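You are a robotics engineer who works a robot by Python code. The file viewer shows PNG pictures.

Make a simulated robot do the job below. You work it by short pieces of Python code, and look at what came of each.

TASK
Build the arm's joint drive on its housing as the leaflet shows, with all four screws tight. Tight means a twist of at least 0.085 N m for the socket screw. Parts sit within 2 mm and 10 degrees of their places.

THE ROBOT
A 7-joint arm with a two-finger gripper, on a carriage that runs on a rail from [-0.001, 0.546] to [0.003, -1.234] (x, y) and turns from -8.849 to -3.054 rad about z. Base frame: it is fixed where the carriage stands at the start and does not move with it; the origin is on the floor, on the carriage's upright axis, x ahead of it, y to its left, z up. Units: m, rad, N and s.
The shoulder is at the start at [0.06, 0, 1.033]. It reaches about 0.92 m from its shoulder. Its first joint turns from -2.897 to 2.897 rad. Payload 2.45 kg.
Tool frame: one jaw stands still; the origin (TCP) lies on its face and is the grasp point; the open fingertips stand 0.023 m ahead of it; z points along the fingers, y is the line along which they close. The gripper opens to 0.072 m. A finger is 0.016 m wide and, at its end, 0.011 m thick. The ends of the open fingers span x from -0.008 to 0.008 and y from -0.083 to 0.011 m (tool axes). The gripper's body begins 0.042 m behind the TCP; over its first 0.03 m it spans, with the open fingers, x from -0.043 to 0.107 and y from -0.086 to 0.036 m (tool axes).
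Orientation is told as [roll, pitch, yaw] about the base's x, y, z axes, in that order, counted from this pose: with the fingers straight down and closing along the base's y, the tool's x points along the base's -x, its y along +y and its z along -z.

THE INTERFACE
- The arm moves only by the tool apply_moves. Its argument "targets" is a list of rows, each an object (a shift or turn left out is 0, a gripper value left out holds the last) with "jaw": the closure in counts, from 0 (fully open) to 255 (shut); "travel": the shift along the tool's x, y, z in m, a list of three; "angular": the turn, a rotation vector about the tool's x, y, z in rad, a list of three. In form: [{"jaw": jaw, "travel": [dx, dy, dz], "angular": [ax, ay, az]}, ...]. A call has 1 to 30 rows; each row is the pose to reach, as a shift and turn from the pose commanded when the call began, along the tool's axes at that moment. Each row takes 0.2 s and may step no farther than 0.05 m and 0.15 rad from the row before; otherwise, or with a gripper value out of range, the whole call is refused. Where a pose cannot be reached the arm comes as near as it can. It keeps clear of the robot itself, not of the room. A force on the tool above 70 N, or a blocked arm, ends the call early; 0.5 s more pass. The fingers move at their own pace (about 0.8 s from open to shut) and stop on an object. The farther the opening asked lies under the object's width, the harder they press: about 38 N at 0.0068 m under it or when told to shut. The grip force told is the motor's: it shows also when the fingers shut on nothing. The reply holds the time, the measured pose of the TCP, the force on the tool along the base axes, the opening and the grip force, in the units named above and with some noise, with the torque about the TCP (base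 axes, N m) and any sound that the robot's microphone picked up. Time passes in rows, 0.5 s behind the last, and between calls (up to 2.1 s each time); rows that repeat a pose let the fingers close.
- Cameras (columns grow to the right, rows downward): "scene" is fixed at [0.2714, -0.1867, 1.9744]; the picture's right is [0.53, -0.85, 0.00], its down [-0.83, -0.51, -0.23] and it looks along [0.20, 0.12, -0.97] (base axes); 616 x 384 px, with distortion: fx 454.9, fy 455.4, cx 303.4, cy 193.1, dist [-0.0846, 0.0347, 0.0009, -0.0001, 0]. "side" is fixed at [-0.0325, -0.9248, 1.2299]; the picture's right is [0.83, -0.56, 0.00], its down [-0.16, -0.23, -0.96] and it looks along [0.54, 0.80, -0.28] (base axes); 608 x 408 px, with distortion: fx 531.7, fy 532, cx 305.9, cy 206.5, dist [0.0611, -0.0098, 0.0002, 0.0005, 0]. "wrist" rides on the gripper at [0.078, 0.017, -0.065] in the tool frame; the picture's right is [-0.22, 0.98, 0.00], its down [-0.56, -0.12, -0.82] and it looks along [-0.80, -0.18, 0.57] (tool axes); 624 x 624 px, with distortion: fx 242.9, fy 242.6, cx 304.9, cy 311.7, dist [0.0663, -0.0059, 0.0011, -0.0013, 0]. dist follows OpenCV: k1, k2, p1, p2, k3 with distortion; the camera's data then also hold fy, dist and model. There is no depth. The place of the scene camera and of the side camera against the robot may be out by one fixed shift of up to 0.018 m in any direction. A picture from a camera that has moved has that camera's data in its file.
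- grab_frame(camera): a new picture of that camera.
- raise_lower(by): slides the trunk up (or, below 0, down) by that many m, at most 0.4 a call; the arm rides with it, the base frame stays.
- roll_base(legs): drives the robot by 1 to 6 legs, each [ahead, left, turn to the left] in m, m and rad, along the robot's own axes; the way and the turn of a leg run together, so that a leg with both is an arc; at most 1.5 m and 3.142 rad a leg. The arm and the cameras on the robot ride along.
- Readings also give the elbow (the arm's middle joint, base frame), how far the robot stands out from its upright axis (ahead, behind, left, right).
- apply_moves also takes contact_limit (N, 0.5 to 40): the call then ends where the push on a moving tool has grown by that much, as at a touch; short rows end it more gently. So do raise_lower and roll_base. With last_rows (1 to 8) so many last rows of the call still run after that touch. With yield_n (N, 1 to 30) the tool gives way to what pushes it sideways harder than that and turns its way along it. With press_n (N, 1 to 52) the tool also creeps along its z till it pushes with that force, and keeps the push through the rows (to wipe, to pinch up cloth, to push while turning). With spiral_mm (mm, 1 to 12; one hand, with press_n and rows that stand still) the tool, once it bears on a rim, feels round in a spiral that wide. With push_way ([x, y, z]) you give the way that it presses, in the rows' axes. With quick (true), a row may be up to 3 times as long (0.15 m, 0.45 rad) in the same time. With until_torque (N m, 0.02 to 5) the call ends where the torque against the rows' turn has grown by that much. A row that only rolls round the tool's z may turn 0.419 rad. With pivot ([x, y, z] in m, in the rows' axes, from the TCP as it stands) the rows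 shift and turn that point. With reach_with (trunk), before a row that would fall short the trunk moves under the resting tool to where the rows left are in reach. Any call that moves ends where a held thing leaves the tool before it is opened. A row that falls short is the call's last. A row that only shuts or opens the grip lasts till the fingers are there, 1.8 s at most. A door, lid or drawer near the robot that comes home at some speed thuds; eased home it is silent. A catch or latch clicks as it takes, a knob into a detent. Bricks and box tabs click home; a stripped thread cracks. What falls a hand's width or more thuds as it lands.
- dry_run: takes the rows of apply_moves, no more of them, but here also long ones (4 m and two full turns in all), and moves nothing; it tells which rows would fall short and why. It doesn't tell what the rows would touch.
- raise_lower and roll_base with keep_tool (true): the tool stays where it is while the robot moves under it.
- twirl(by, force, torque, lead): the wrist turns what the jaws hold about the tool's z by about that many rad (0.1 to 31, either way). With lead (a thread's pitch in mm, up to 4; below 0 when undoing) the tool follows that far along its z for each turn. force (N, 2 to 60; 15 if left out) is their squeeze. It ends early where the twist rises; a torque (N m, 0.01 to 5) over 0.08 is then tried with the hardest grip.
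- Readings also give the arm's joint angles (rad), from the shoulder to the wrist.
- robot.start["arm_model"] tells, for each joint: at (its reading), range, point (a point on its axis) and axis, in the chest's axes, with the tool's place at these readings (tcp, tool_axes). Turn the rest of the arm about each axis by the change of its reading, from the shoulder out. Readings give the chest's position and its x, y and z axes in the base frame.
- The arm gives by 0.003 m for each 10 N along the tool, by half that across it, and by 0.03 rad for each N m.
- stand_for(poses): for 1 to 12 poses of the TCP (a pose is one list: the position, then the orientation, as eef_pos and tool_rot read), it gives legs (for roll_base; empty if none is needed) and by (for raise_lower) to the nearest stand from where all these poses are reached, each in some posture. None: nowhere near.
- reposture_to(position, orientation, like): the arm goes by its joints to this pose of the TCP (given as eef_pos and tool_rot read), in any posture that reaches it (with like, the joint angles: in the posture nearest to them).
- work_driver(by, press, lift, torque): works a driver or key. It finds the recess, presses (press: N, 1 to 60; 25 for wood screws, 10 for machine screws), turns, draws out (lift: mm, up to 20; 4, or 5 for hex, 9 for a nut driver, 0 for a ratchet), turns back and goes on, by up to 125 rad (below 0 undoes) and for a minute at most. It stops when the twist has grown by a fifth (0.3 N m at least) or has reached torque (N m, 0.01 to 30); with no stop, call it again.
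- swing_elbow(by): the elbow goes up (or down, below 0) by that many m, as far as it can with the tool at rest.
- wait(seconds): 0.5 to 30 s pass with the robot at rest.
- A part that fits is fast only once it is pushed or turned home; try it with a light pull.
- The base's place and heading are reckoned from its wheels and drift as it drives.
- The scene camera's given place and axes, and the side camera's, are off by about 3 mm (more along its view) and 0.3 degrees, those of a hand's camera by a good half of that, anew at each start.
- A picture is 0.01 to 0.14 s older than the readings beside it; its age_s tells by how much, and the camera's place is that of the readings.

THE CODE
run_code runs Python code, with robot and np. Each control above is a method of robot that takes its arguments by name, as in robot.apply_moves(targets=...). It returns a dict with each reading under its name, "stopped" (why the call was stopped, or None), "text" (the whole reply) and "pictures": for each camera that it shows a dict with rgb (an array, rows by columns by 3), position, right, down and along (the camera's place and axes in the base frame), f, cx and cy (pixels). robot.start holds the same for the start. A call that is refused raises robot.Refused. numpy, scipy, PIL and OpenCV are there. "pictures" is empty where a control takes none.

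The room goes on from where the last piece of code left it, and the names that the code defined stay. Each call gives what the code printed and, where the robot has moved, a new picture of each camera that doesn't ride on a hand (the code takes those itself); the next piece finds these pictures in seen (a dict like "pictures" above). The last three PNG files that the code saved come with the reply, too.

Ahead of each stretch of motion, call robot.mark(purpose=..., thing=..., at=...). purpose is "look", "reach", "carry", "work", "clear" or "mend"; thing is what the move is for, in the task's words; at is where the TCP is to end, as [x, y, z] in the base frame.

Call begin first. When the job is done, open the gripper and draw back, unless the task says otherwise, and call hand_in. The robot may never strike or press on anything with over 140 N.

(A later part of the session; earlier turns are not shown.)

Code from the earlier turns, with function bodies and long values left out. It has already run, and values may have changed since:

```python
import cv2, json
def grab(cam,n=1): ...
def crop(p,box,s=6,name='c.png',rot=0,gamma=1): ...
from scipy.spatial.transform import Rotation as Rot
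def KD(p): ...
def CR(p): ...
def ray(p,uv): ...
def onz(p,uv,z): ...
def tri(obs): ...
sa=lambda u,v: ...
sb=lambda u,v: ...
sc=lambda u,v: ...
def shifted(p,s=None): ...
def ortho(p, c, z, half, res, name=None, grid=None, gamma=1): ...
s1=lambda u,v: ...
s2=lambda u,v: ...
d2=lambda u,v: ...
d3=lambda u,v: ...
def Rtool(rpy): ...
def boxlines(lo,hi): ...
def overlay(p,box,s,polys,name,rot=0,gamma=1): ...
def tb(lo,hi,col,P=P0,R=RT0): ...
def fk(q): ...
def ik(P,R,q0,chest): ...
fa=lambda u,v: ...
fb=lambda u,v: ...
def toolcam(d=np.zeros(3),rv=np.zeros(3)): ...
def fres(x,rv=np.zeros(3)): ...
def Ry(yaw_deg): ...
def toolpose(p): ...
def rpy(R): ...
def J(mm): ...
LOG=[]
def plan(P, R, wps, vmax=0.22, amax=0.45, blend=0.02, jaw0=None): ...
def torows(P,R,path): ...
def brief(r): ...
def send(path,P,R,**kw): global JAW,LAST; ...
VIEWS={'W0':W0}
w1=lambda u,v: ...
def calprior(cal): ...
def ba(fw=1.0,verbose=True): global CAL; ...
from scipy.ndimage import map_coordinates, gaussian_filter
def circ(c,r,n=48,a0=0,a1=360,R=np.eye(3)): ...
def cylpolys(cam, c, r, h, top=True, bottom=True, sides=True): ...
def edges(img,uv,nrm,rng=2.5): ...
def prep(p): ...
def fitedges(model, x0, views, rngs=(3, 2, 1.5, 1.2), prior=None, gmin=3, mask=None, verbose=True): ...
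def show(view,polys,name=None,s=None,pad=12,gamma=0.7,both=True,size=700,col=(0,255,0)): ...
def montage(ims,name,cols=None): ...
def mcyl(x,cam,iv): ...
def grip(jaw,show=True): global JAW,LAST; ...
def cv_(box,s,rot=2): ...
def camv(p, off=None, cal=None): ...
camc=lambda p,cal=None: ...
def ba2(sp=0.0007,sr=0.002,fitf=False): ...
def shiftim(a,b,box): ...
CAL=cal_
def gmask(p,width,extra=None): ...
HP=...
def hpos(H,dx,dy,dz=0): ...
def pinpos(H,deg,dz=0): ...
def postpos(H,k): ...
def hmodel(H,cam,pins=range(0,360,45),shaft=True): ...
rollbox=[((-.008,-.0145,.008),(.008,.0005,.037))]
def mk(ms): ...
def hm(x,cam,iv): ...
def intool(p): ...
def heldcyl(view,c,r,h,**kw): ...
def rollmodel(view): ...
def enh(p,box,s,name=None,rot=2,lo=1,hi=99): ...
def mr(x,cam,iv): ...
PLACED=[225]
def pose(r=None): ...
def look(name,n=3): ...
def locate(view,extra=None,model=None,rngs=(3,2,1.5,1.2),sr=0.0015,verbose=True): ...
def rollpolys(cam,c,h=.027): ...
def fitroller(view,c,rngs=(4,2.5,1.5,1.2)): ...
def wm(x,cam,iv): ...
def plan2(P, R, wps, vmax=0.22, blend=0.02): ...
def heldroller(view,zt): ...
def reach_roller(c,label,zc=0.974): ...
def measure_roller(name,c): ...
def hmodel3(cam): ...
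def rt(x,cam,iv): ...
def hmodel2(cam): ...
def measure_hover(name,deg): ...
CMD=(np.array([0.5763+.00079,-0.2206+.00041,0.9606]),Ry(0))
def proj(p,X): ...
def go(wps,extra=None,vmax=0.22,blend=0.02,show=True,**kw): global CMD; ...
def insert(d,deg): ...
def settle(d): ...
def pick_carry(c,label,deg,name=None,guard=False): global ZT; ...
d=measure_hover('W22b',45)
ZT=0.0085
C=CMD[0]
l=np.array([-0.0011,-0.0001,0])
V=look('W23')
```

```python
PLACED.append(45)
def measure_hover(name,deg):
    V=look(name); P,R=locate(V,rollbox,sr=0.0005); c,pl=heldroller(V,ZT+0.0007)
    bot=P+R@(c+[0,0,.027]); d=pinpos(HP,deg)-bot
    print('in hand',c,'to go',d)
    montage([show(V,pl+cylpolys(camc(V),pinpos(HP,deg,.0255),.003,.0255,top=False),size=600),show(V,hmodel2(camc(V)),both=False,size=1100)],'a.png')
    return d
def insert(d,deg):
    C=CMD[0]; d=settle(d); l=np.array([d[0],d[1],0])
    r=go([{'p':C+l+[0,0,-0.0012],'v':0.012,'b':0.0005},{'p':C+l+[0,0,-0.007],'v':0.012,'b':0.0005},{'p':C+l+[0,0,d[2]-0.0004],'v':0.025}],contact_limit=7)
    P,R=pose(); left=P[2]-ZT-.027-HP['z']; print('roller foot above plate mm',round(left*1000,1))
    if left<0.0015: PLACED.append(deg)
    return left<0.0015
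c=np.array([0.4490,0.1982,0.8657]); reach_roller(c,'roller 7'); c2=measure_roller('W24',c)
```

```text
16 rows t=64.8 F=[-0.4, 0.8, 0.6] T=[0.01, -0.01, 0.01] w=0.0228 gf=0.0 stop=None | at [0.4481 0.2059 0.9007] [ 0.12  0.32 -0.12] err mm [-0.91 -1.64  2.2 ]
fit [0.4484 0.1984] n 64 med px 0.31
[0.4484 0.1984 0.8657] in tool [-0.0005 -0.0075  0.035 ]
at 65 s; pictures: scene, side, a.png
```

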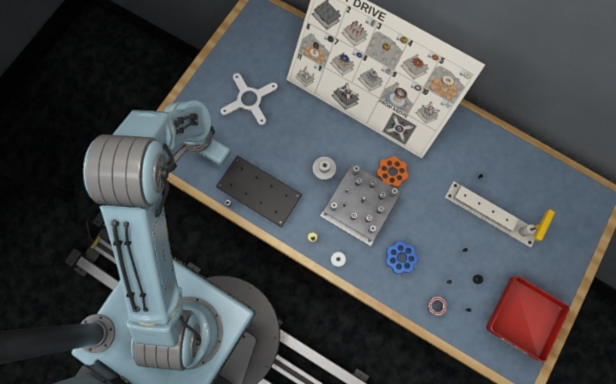

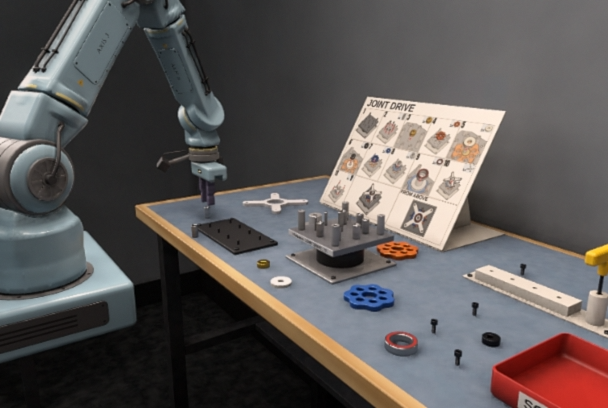

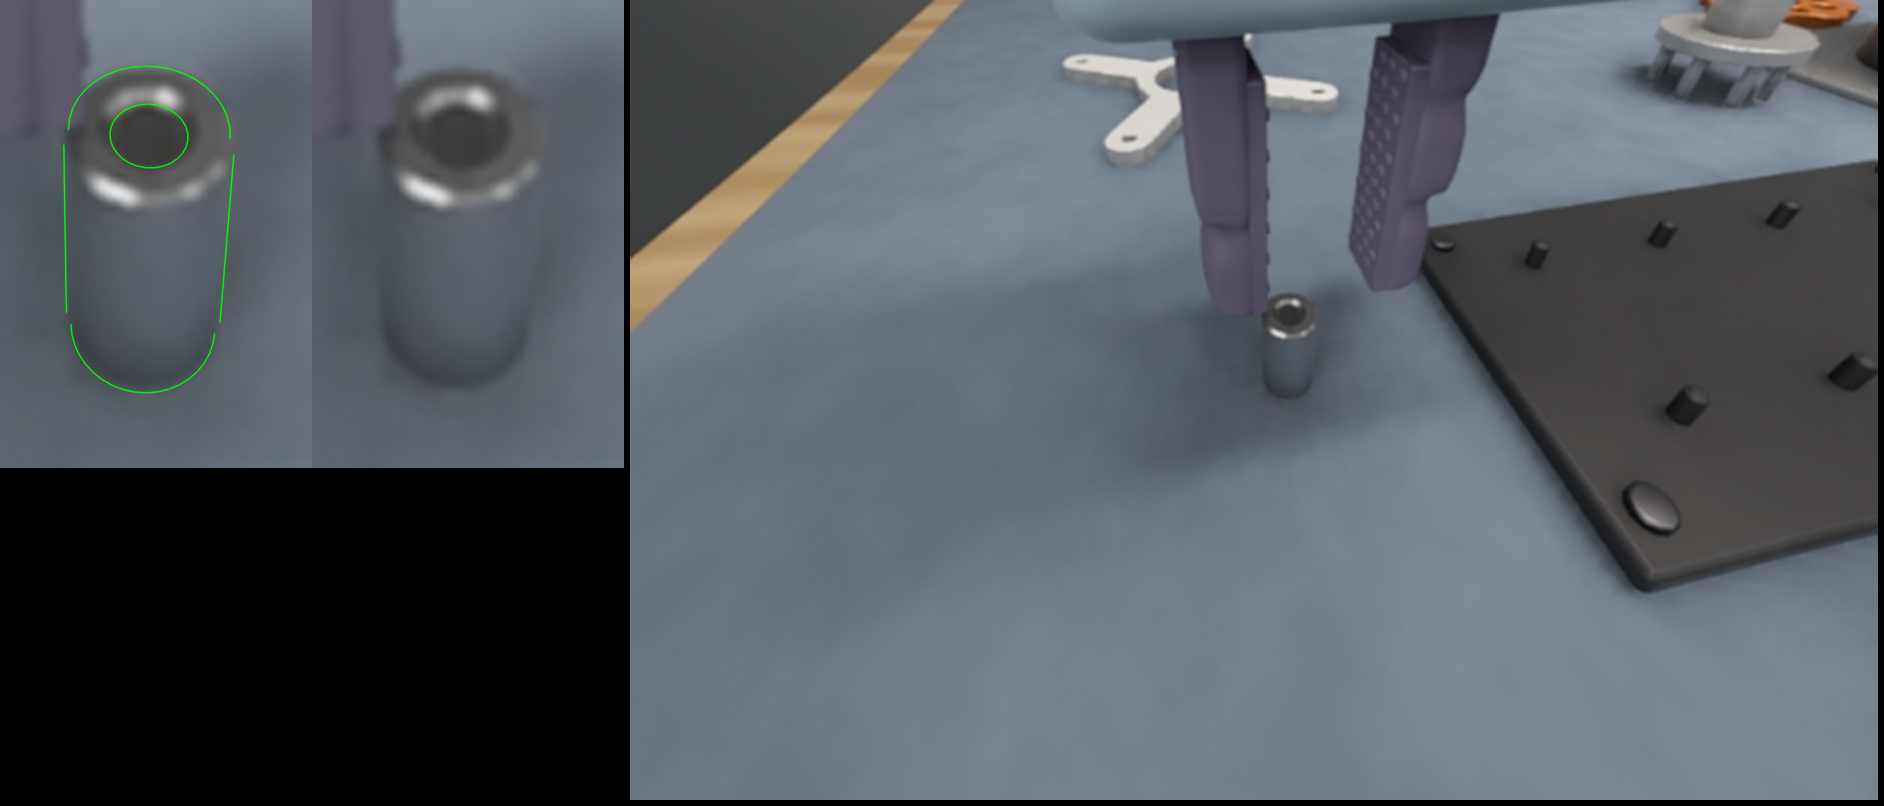

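```python
pick_carry(c2+[0,0.0003,0],'roller 7',90,'W25')
d=measure_hover('W26',90)
```

```text
6 rows t=66.9 F=[-0.1, -0.2, -0.2] T=[0.01, 0.0, 0.04] w=0.0127 gf=27.3 stop=None | at [0.4475 0.2073 0.8763] [0.2  0.26 0.  ] err mm [-1.38 -0.38  3.01]
17 rows t=70.5 F=[-0.2, -0.8, 0.2] T=[0.0, 0.01, -0.02] w=0.0127 gf=26.7 stop=None | at [ 0.5421 -0.1401  0.9672] [ 0.21  0.27 -0.02] err mm [0.18 0.94 0.03]
fit [-0.0005 -0.      0.0007  0.0003  0.0029  0.0012] n 353 med px 0.21
fit [-0.0001 -0.0076] n 42 med px 0.28
in hand [-0.0001 -0.0076  0.0113] to go [ 0.0005 -0.001  -0.0305]
at 71 s; pictures: scene, side, a.png
```

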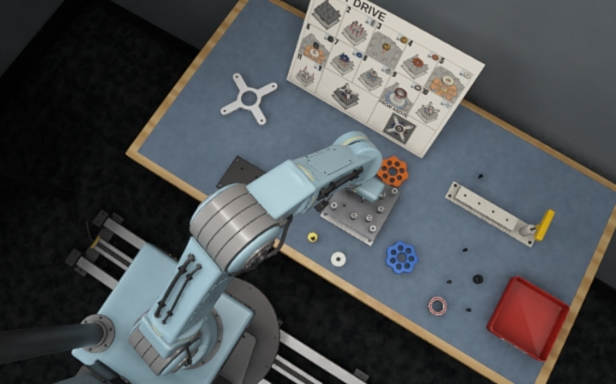

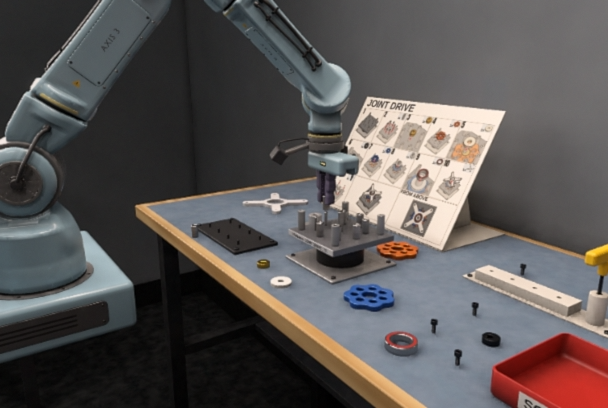

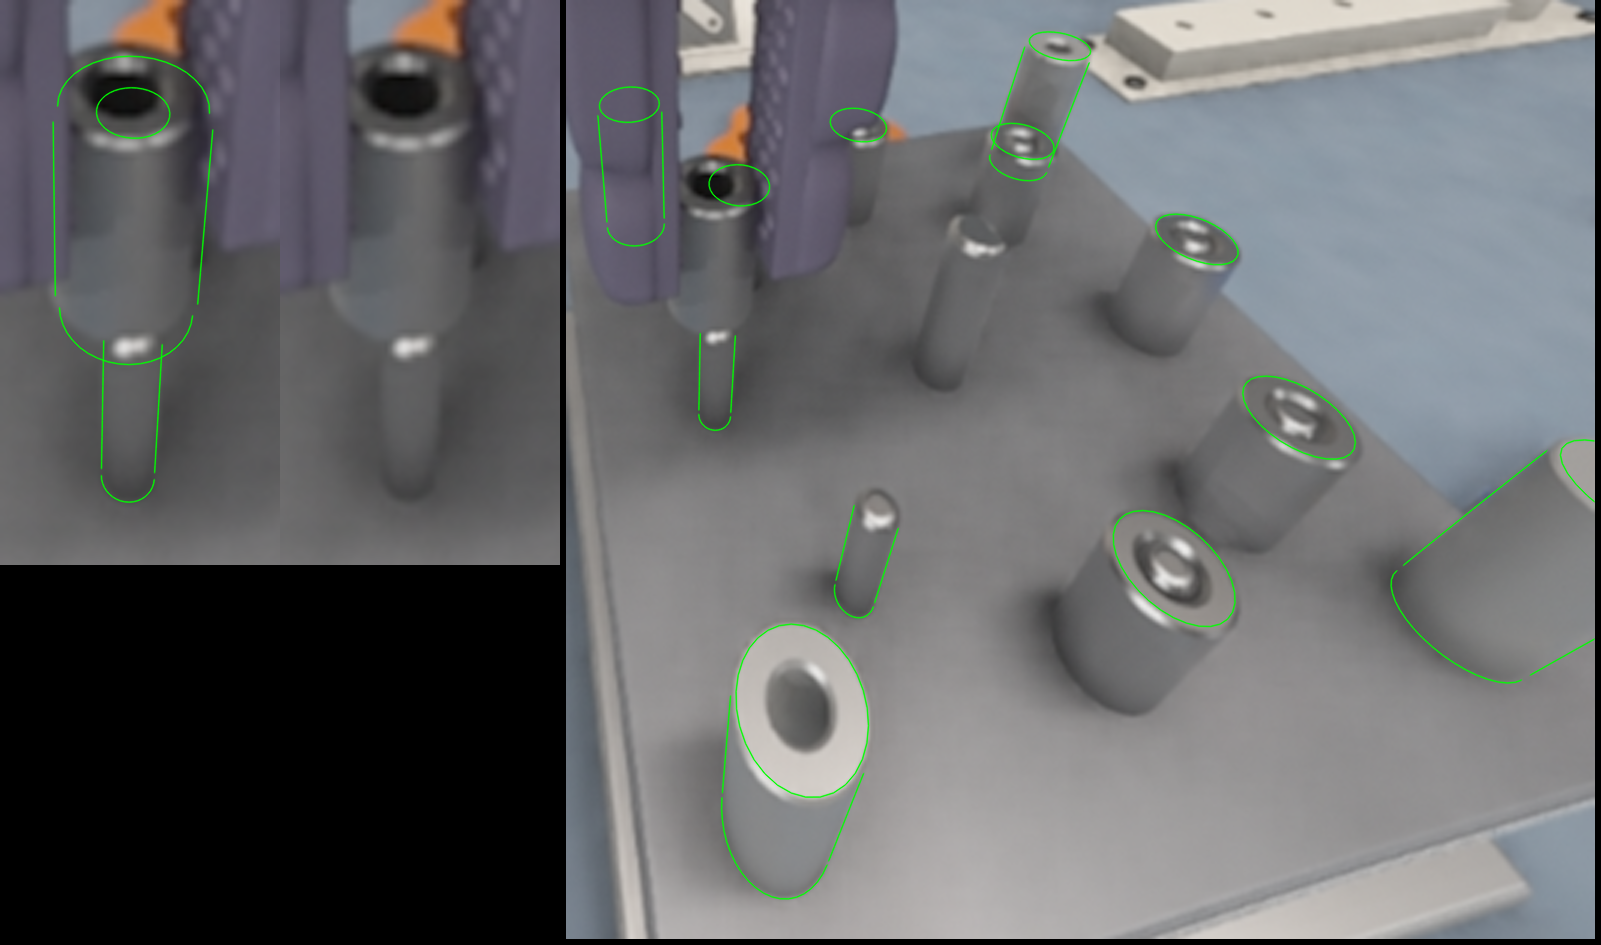

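```python
for t in LOG[-3:]: print([l for l in t.split('\n') if l.split(':')[0] in('eef_pos','chest position','tool_rot')])
print(toolpose(VIEWS['W25'])[0],toolpose(VIEWS['W24'])[0],VIEWS['W25']['fk'][0],VIEWS['W24']['fk'][0])
def heldroller(view,zt,verbose=True):
    fm2=np.zeros((624,624),np.uint8); fm2[:,303:]=1
    def m(x,cam,iv):
        c=np.r_[x,zt]; h=.0269
        return heldcyl(view,c+[0,0,.0005],.007,h-.001,top=False,bottom=False)+heldcyl(view,c,.0066,h,top='far',sides=False)+heldcyl(view,c+[0,0,.0008],.0032,h,top=True,bottom=False,sides=False)
    # start from the dark bore
    g=gaussian_filter(view['rgb'].mean(2),2); sub=g[262:298,280:300]; i=np.unravel_index(np.argmin(sub),sub.shape)
    x0=onz(toolcam(CAL[:3],CAL[3:6]),(280+i[1],262+i[0]),zt+.0008)[:2]
    x=fitedges(m,x0,[view],mask=mk([fm2]),rngs=(2,1.5,1.2),verbose=verbose); return np.r_[x,zt],m(x,None,0)
V=VIEWS['W26']; P,R=intool(V)
for zt in (.008,.009,.010,.0113):
    c,pl=heldroller(V,zt); print(c,pinpos(HP,90)-(P+R@(c+[0,0,.027])))
# depth from the two pick views
for nm in ('W24','W25'):
    v=VIEWS[nm]; m=gmask(v,v['width']); x=fitedges(lambda x,cam,iv:rollpolys(cam,x),np.r_[0.4490,0.1985,0.867],[v],mask=mk([m*(nm=='W24')]))
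c,pl=heldroller(V,.009)
Dn=grab('side',6); cs=camc(Dn)
montage([show(V,pl+cylpolys(camc(V),pinpos(HP,90,.0255),.003,.0255,top=False),size=600),show(Dn,cylpolys(cs,P+R@c,.007,.027)+cylpolys(cs,pinpos(HP,90,.0265),.003,.0265),size=700)],'a.png')
```

```text
['eef_pos: [0.4497, 0.2063, 0.9013]', 'tool_rot: [0.003, 0.005, 0.0]', 'chest position: [0.0005, 0.0008, 1.0331]']
['eef_pos: [0.448, 0.2078, 0.877]', 'tool_rot: [0.003, 0.005, 0.0]', 'chest position: [0.0006, 0.0008, 1.0331]']
['eef_pos: [0.5435, -0.1402, 0.9678]', 'tool_rot: [0.003, 0.005, 0.0]', 'chest position: [0.0007, 0.0007, 1.0331]']
[0.4473 0.2067 0.877 ] [0.4489 0.2083 0.9023] [0.4475 0.2073 0.8763] [0.4481 0.2059 0.9007]
fit [ 0.0009 -0.0064] n 75 med px 0.31
[ 0.0009 -0.0064  0.008 ] [ 0.0015 -0.0022 -0.0338]
fit [-0.0001 -0.0067] n 76 med px 0.31
[-0.0001 -0.0067  0.009 ] [ 0.0005 -0.0019 -0.0328]
fit [-0.0011 -0.0071] n 77 med px 0.24
[-0.0011 -0.0071  0.01  ] [-0.0005 -0.0015 -0.0318]
fit [-0.0025 -0.0076] n 76 med px 0.19
[-0.0025 -0.0076  0.0113] [-0.0019 -0.0011 -0.0305]
fit [0.4493 0.1982 0.8644] n 65 med px 0.24
fit [0.4535 0.1972 0.8617] n 69 med px 0.33
fit [-0.0001 -0.0067] n 76 med px 0.31
at 71 s; pictures: a.png
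```

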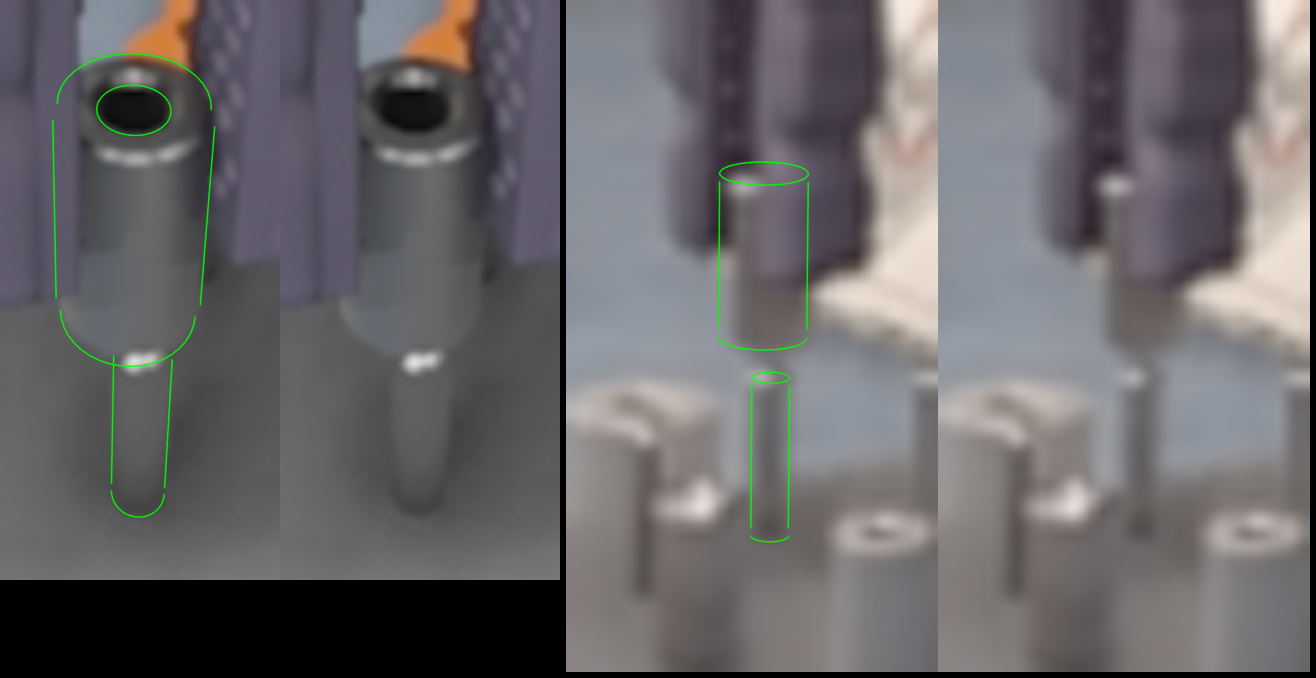

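```python
ims=[]
for zt in (.0113,.0123):
    c,pl=heldroller(V,zt); print(c,pinpos(HP,90)-(P+R@(c+[0,0,.027])))
    ims.append(show(Dn,cylpolys(cs,P+R@c,.007,.027)+cylpolys(cs,pinpos(HP,90,.0265),.003,.0265),size=900))
montage(ims,'a.png')
```

```text
fit [-0.0025 -0.0076] n 76 med px 0.19
[-0.0025 -0.0076  0.0113] [-0.0019 -0.0011 -0.0305]
fit [-0.0035 -0.0079] n 76 med px 0.2
[-0.0035 -0.0079  0.0123] [-0.0029 -0.0007 -0.0295]
at 71 s; pictures: a.png
```

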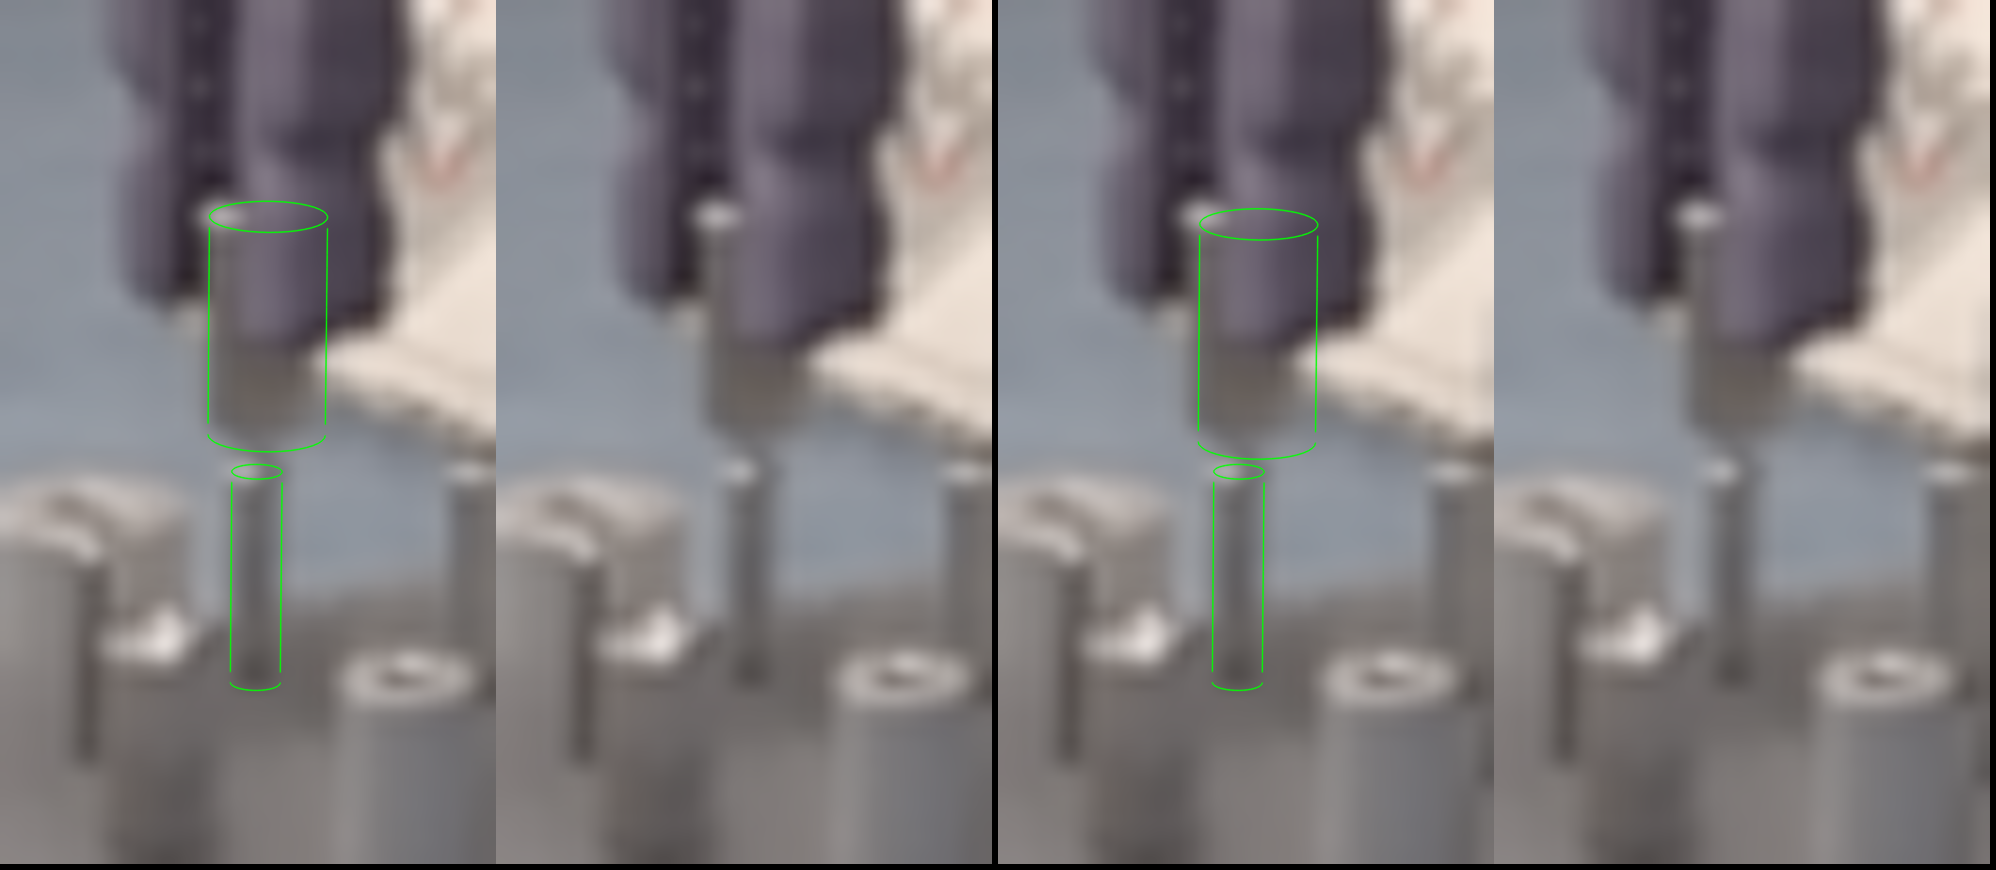

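```python
def dry(wps):
    P,R=CMD; rows=[{'travel':(R.T@(np.array(p)-P)).tolist(),'angular':Rot.from_matrix(R.T@r).as_rotvec().tolist()} for p,r in wps]
    t=robot.dry_run(targets=rows)['text']; print(t); return t
t=dry([((0.371,0.098,0.98),Ry(0)),((0.371,0.098,0.875),Ry(0))])
ZT=0.0106
if insert(np.array([-0.0018,-0.0011,-0.0308]),90) and 'every row' in t:
    look('W27')
    c=np.array([0.3712,0.0895,0.8657]); reach_roller(c,'roller 8'); c2=measure_roller('W28',c)
```

```text
every row is in reach
9 rows t=72.8 F=[-0.5, -0.9, -0.2] T=[-0.03, 0.0, 0.02] w=0.0127 gf=26.6 stop=None | at [ 0.5401 -0.1408  0.937 ] [ 0.14  0.28 -0.14] err mm [-0.37  0.43  1.08]
roller foot above plate mm 0.4
14 rows t=76.4 F=[1.1, 0.7, 0.2] T=[-0.01, 0.01, 0.02] w=0.0227 gf=0.0 stop=None | at [0.3712 0.0993 0.9027] [ 0.15  0.24 -0.11] err mm [-0.    0.51  4.23]
fit [0.372  0.0894] n 82 med px 0.16
[0.372  0.0894 0.8657] in tool [-0.001 -0.01   0.037]
at 76 s; pictures: scene, side, a.png
```

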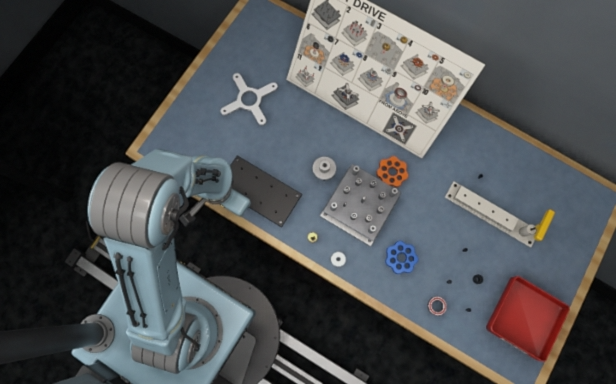

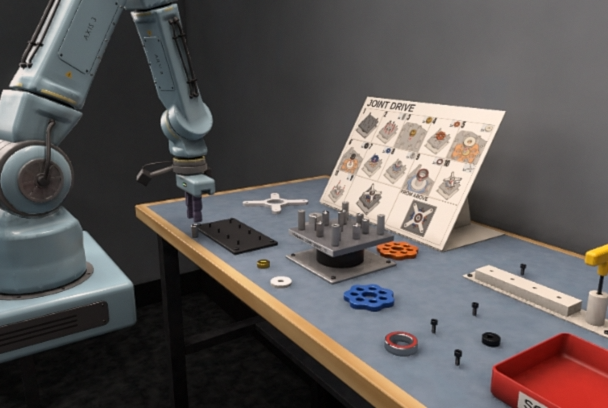

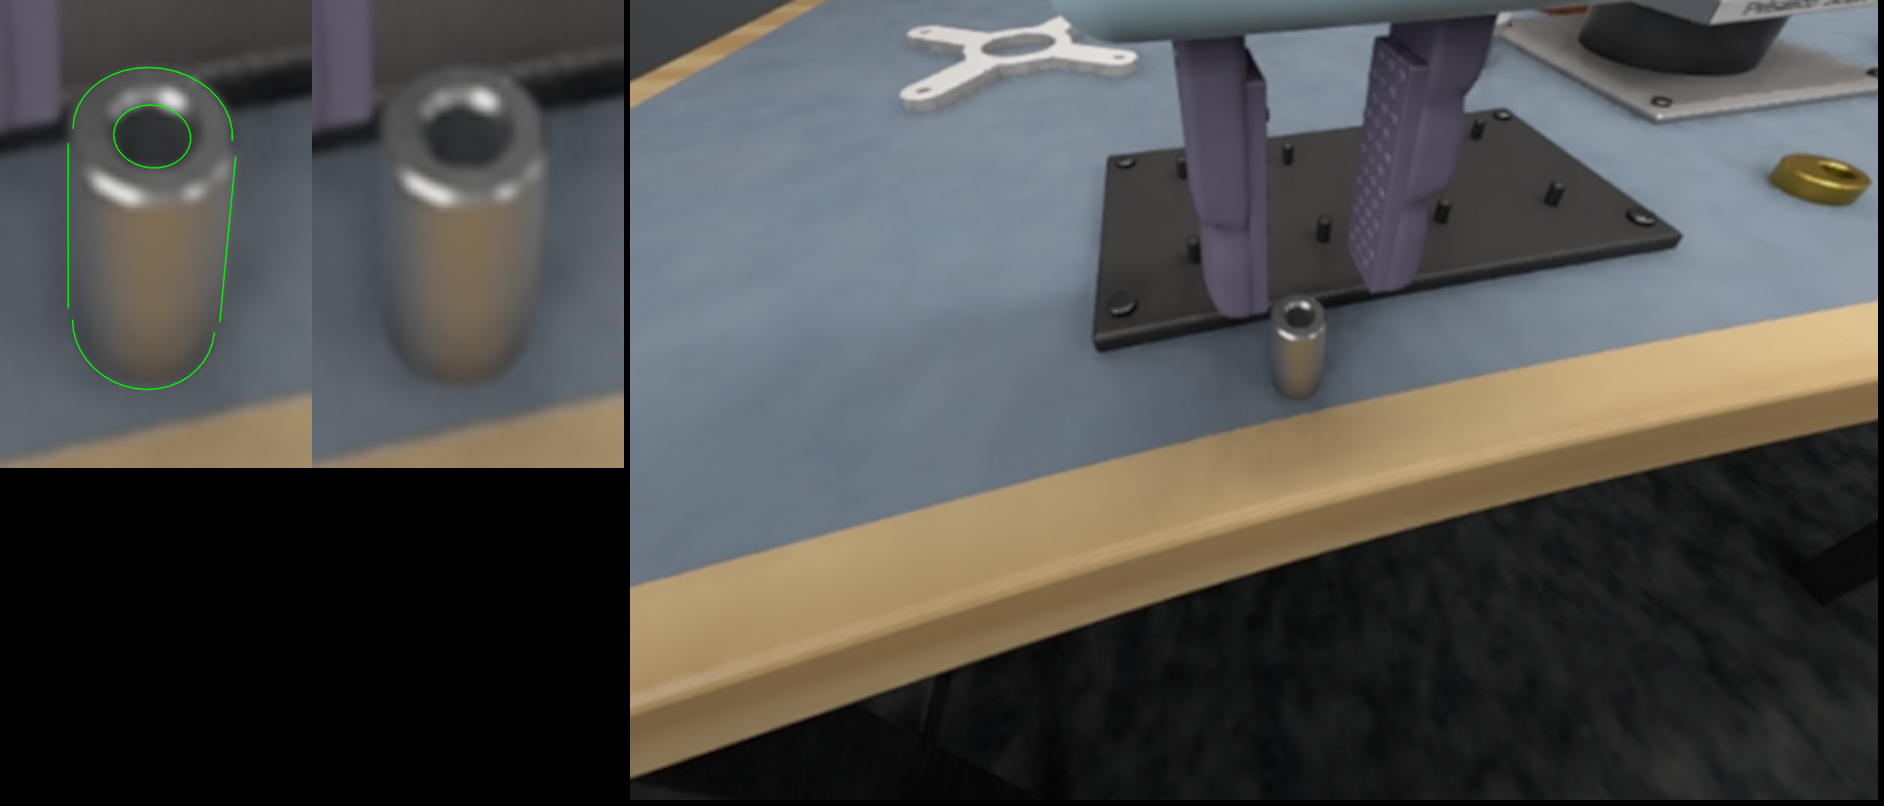

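```python
pick_carry(c2+[0.0005,0,-0.0003],'roller 8',135,'W29')
d=measure_hover('W30',135)
V=VIEWS['W30']; P,R=intool(V); c,pl=heldroller(V,ZT+.0007)
Dn=grab('side',6); cs=camc(Dn)
show(Dn,cylpolys(cs,P+R@c,.007,.027)+cylpolys(cs,pinpos(HP,135,.0265),.003,.0265),'b.png',size=800);
```

```text
6 rows t=78.5 F=[0.2, 0.3, 0.2] T=[-0.02, 0.03, -0.01] w=0.0126 gf=27.2 stop=None | at [0.3727 0.0994 0.8729] [ 0.16  0.28 -0.01] err mm [0.02 1.6  1.98]
16 rows t=82.0 F=[0.3, 0.5, -0.3] T=[0.01, 0.0, 0.01] w=0.0126 gf=26.4 stop=None | at [ 0.5101 -0.1555  0.9665] [0.09 0.15 0.1 ] err mm [ 0.64 -0.89  2.46]
fit [-0.0008  0.0003 -0.0001  0.0001  0.0047 -0.0021] n 278 med px 0.16
fit [ 0.0011 -0.0076] n 81 med px 0.16
in hand [ 0.0011 -0.0076  0.0082] to go [ 0.0015  0.0005 -0.0322]
fit [ 0.0011 -0.0076] n 81 med px 0.16
at 82 s; pictures: scene, side, a.png, b.png
```

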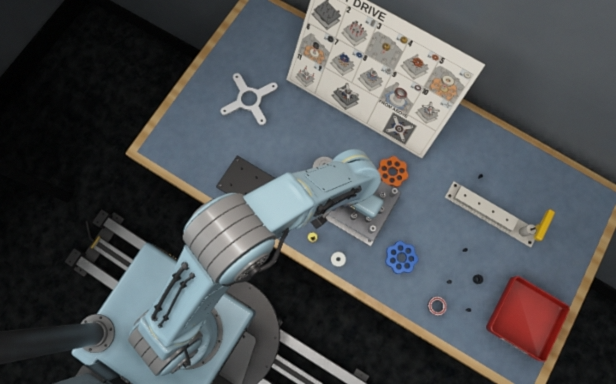

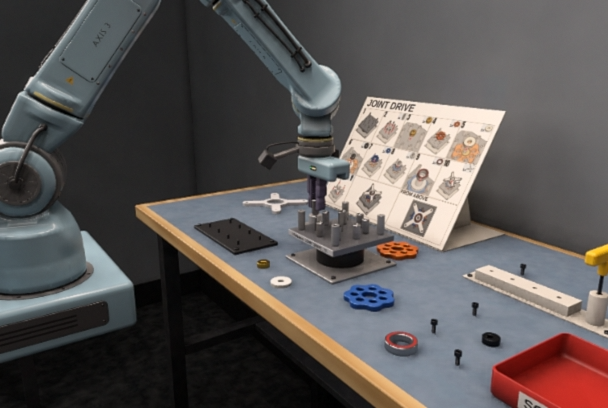

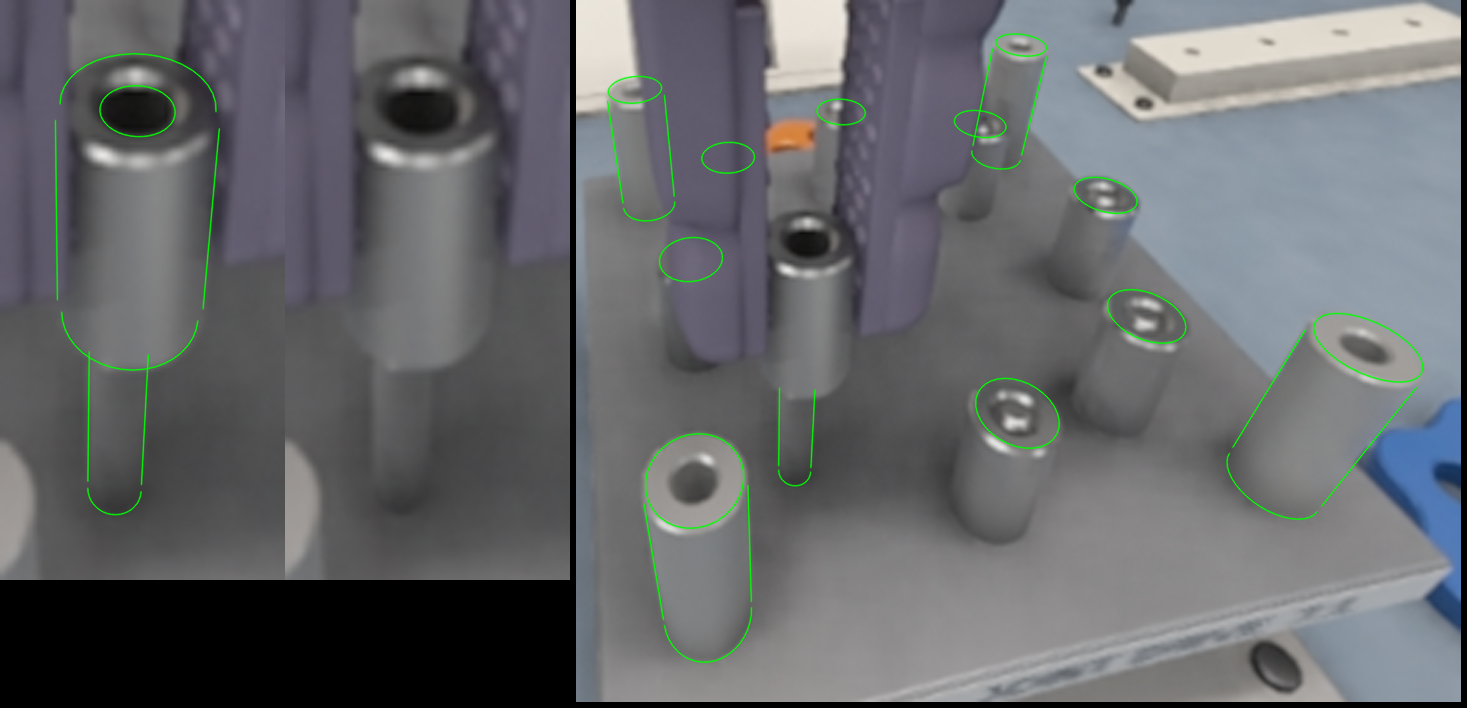

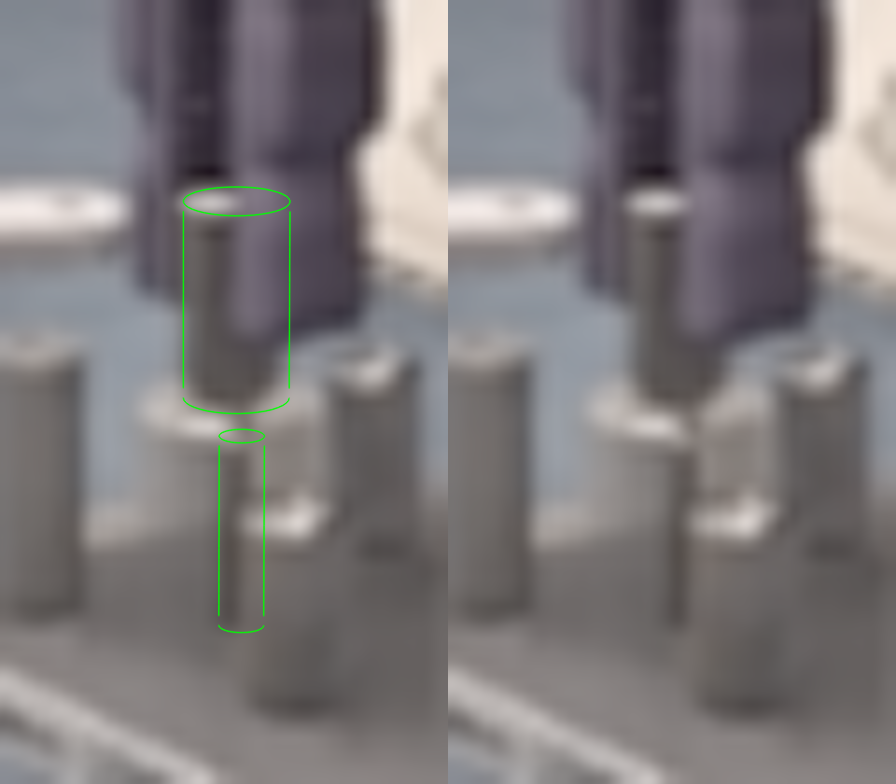

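```python
print(insert(d-[0.0005,0,0],135))
V=look('W31'); P,R=locate(V,rollbox,sr=0.0005); show(V,hmodel2(camc(V)),'a.png',both=False,size=1500);
```

```text
9 rows t=84.2 F=[-0.3, 1.3, -1.1] T=[0.0, -0.04, 0.03] w=0.0126 gf=27.6 stop=None | at [ 0.5114 -0.155   0.9336] [0.13 0.25 0.09] err mm [ 0.16 -0.41  2.11]
roller foot above plate mm 0.0
True
fit [-0.0003 -0.0001  0.0007  0.0029  0.0021 -0.0003] n 233 med px 0.19
at 84 s; pictures: scene, side, a.png
```

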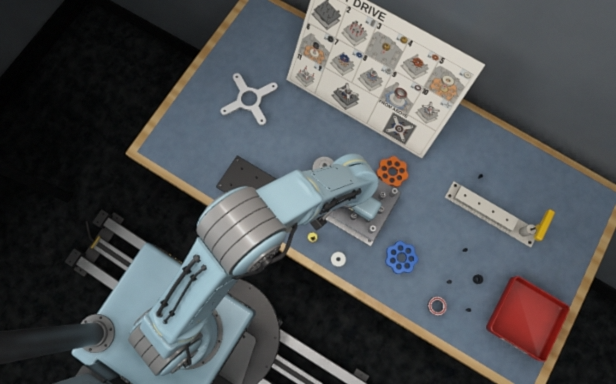

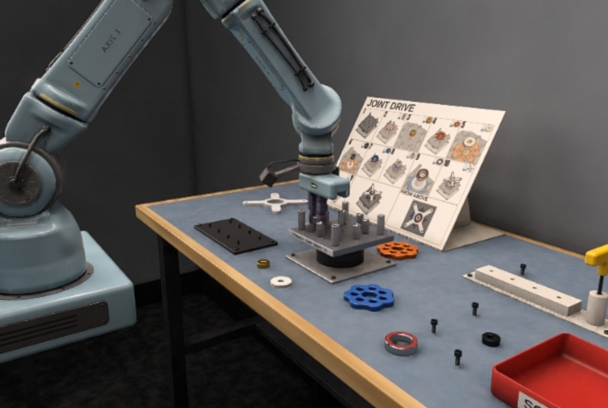

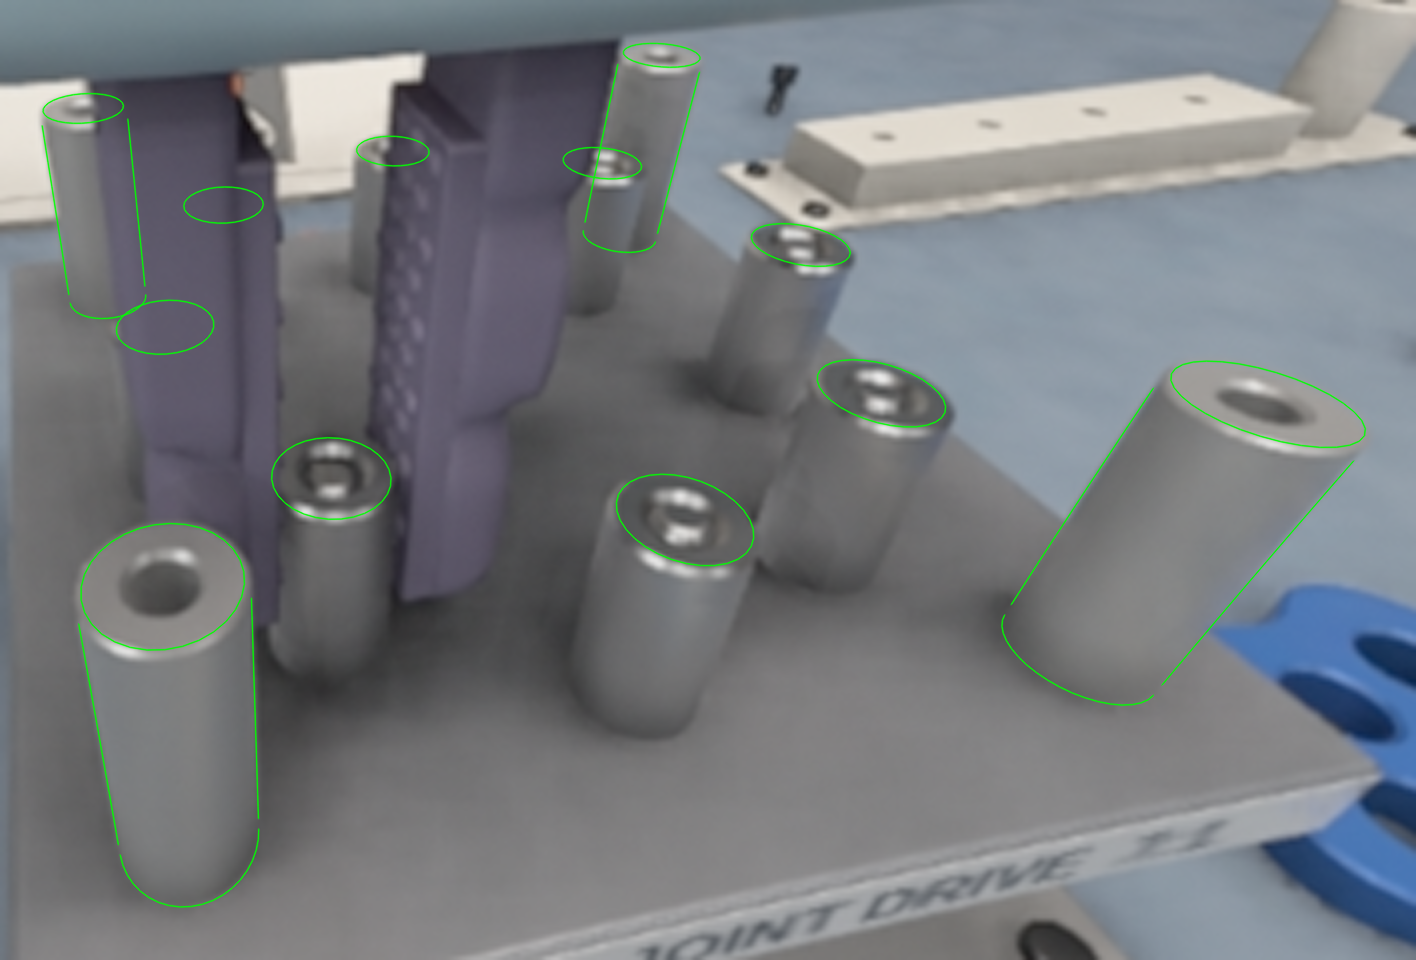

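```python
PL_ALL=list(PLACED)
ims=[]
for zz in (0.038,):
  for nm in ['W10','W14','W18','W22','W15','W19','W23','W26']:
    v=VIEWS[nm]
    ims.append(ortho(camc(v),hpos(HP,0,0)[:2],HP['z']+zz,0.009,0.00004,gamma=0.8))
    im=ims[-1]; cv2.circle(im,(225,225),112,(0,255,0),1); cv2.line(im,(225,0),(225,450),(0,255,0),1); cv2.line(im,(0,225),(450,225),(0,255,0),1)
montage(ims,'a.png',4)
montage([ortho(camc(VIEWS[nm]),(0.4835,-0.3476),0.8485,0.05,0.00015,grid=0.01) for nm in ('W8','W1','S')],'b.png')
```

```text
at 84 s; pictures: a.png
```

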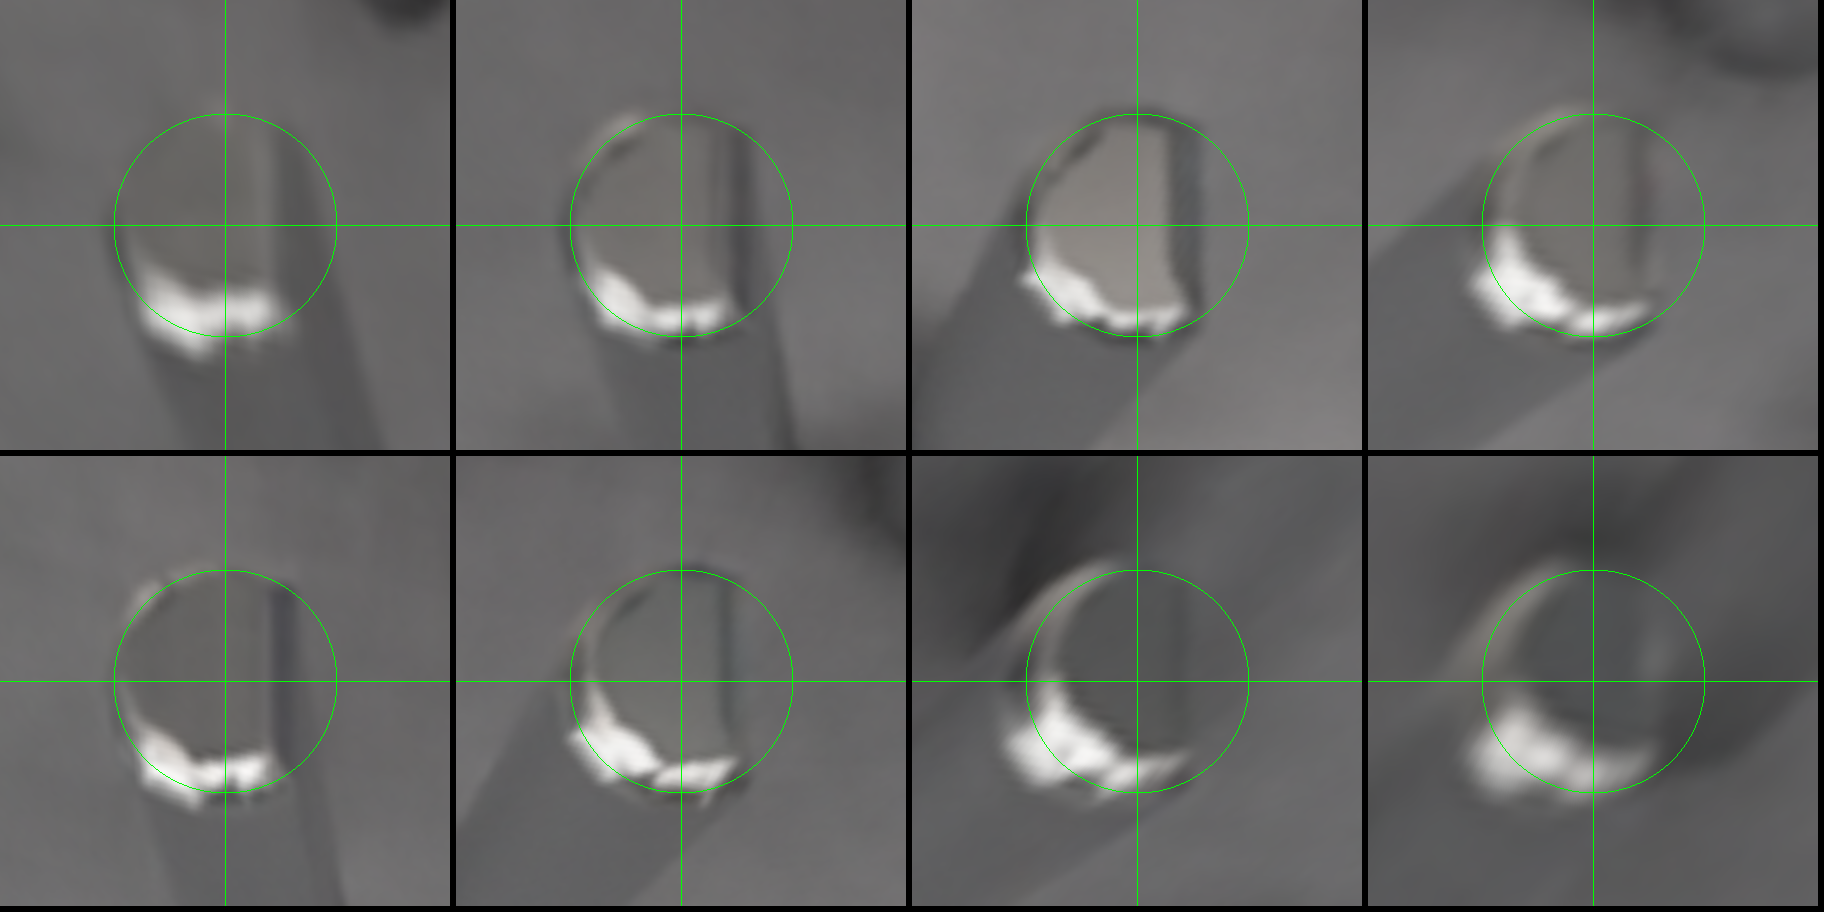

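```python
import os; print([(f,os.path.getsize(f)) for f in os.listdir('.') if f.endswith('png')])
montage([ortho(camc(VIEWS[nm]),(0.4835,-0.3476),0.8485,0.048,0.00016,grid=0.01) for nm in ('W8','W1','S')],'c.png')
```

```text
[('a.png', 625950), ('c.png', 817285), ('side0.png', 1401267), ('scene0.png', 1438720), ('w0.png', 423433), ('b.png', 646871)]
at 84 s; pictures: c.png
```

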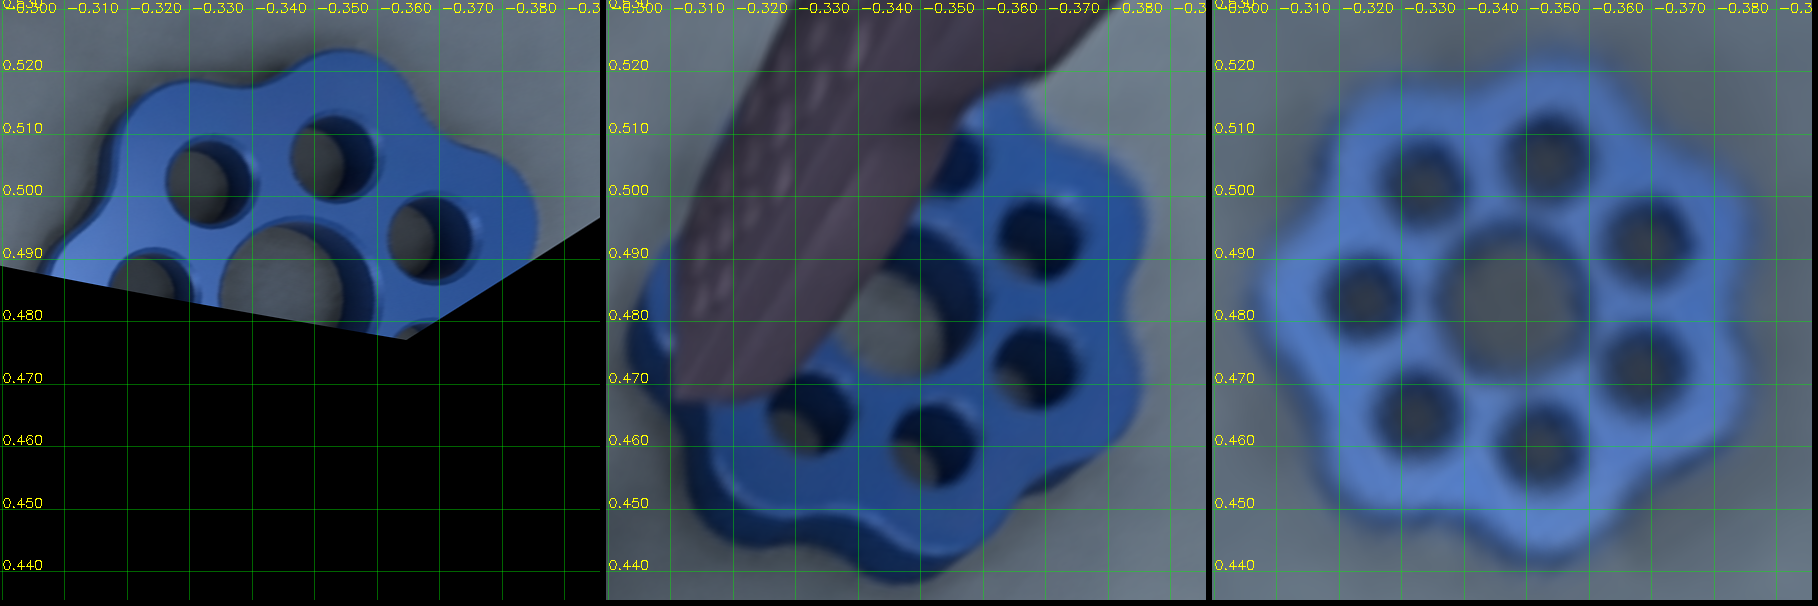

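```python
def cyc(e,d,n=280,Rp=.046,N=8):
    t=np.linspace(0,2*np.pi,n+1)
    x=Rp*np.cos(t)+e*np.cos(N*t); y=Rp*np.sin(t)+e*np.sin(N*t)
    dx=-Rp*np.sin(t)-e*N*np.sin(N*t); dy=Rp*np.cos(t)+e*N*np.cos(N*t); l=np.hypot(dx,dy)
    return np.stack([x-d*dy/l,y+d*dx/l,0*t],1)   # a lobe points along +x
def Rz(deg): return Rot.from_euler('z',deg,degrees=True).as_matrix()
DP=dict(e=.0025,d=.0075,rh=.0068,Rh=.024,rb=.0123,t=.009)
def discpolys(c,ang,holeoff,cam=None,D=DP,R=None,ch=.0005):
    Rm=Rz(ang) if R is None else R@Rz(ang); c=np.array(c)
    out=[c+(cyc(D['e'],D['d']+ch*0.5)-[0,0,ch*0.5])@Rm.T,circ(c,D['rb']+ch*0.5,40,R=Rm)]
    for k in range(7):
        a=np.radians(holeoff+k*360/7); out.append(circ(c+Rm@[D['Rh']*np.cos(a),D['Rh']*np.sin(a),0],D['rh']+ch*0.5,24,R=Rm))
    return out
def dm(x,cam,iv):
    D=dict(e=x[4],d=x[5],rh=x[6],Rh=x[7],rb=x[8]); return discpolys(x[:3]+(x[9:12] if iv==1 else 0),x[3],0,D=D)
vs=[VIEWS['W8'],VIEWS['W9']]; ms=[gmask(v,v['width']) for v in vs]
x=fitedges(dm,[0.4835,-0.3476,0.8485,90,.0025,.0075,.0068,.024,.0123,0,0,0],vs,mask=mk(ms),rngs=(6,4,2.5,1.5),prior=lambda y:np.r_[y[9:12]/0.0003])
montage([show(v,dm(x,0,i),both=False,size=900) for i,v in enumerate(vs)],'a.png')
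```

```text
fit [ 0.4835 -0.3453  0.8522 89.397   0.0028  0.0089  0.0063  0.0226  0.0118 -0.0005 -0.0003 -0.0008] n 399 med px 0.35
at 84 s; pictures: a.png
```

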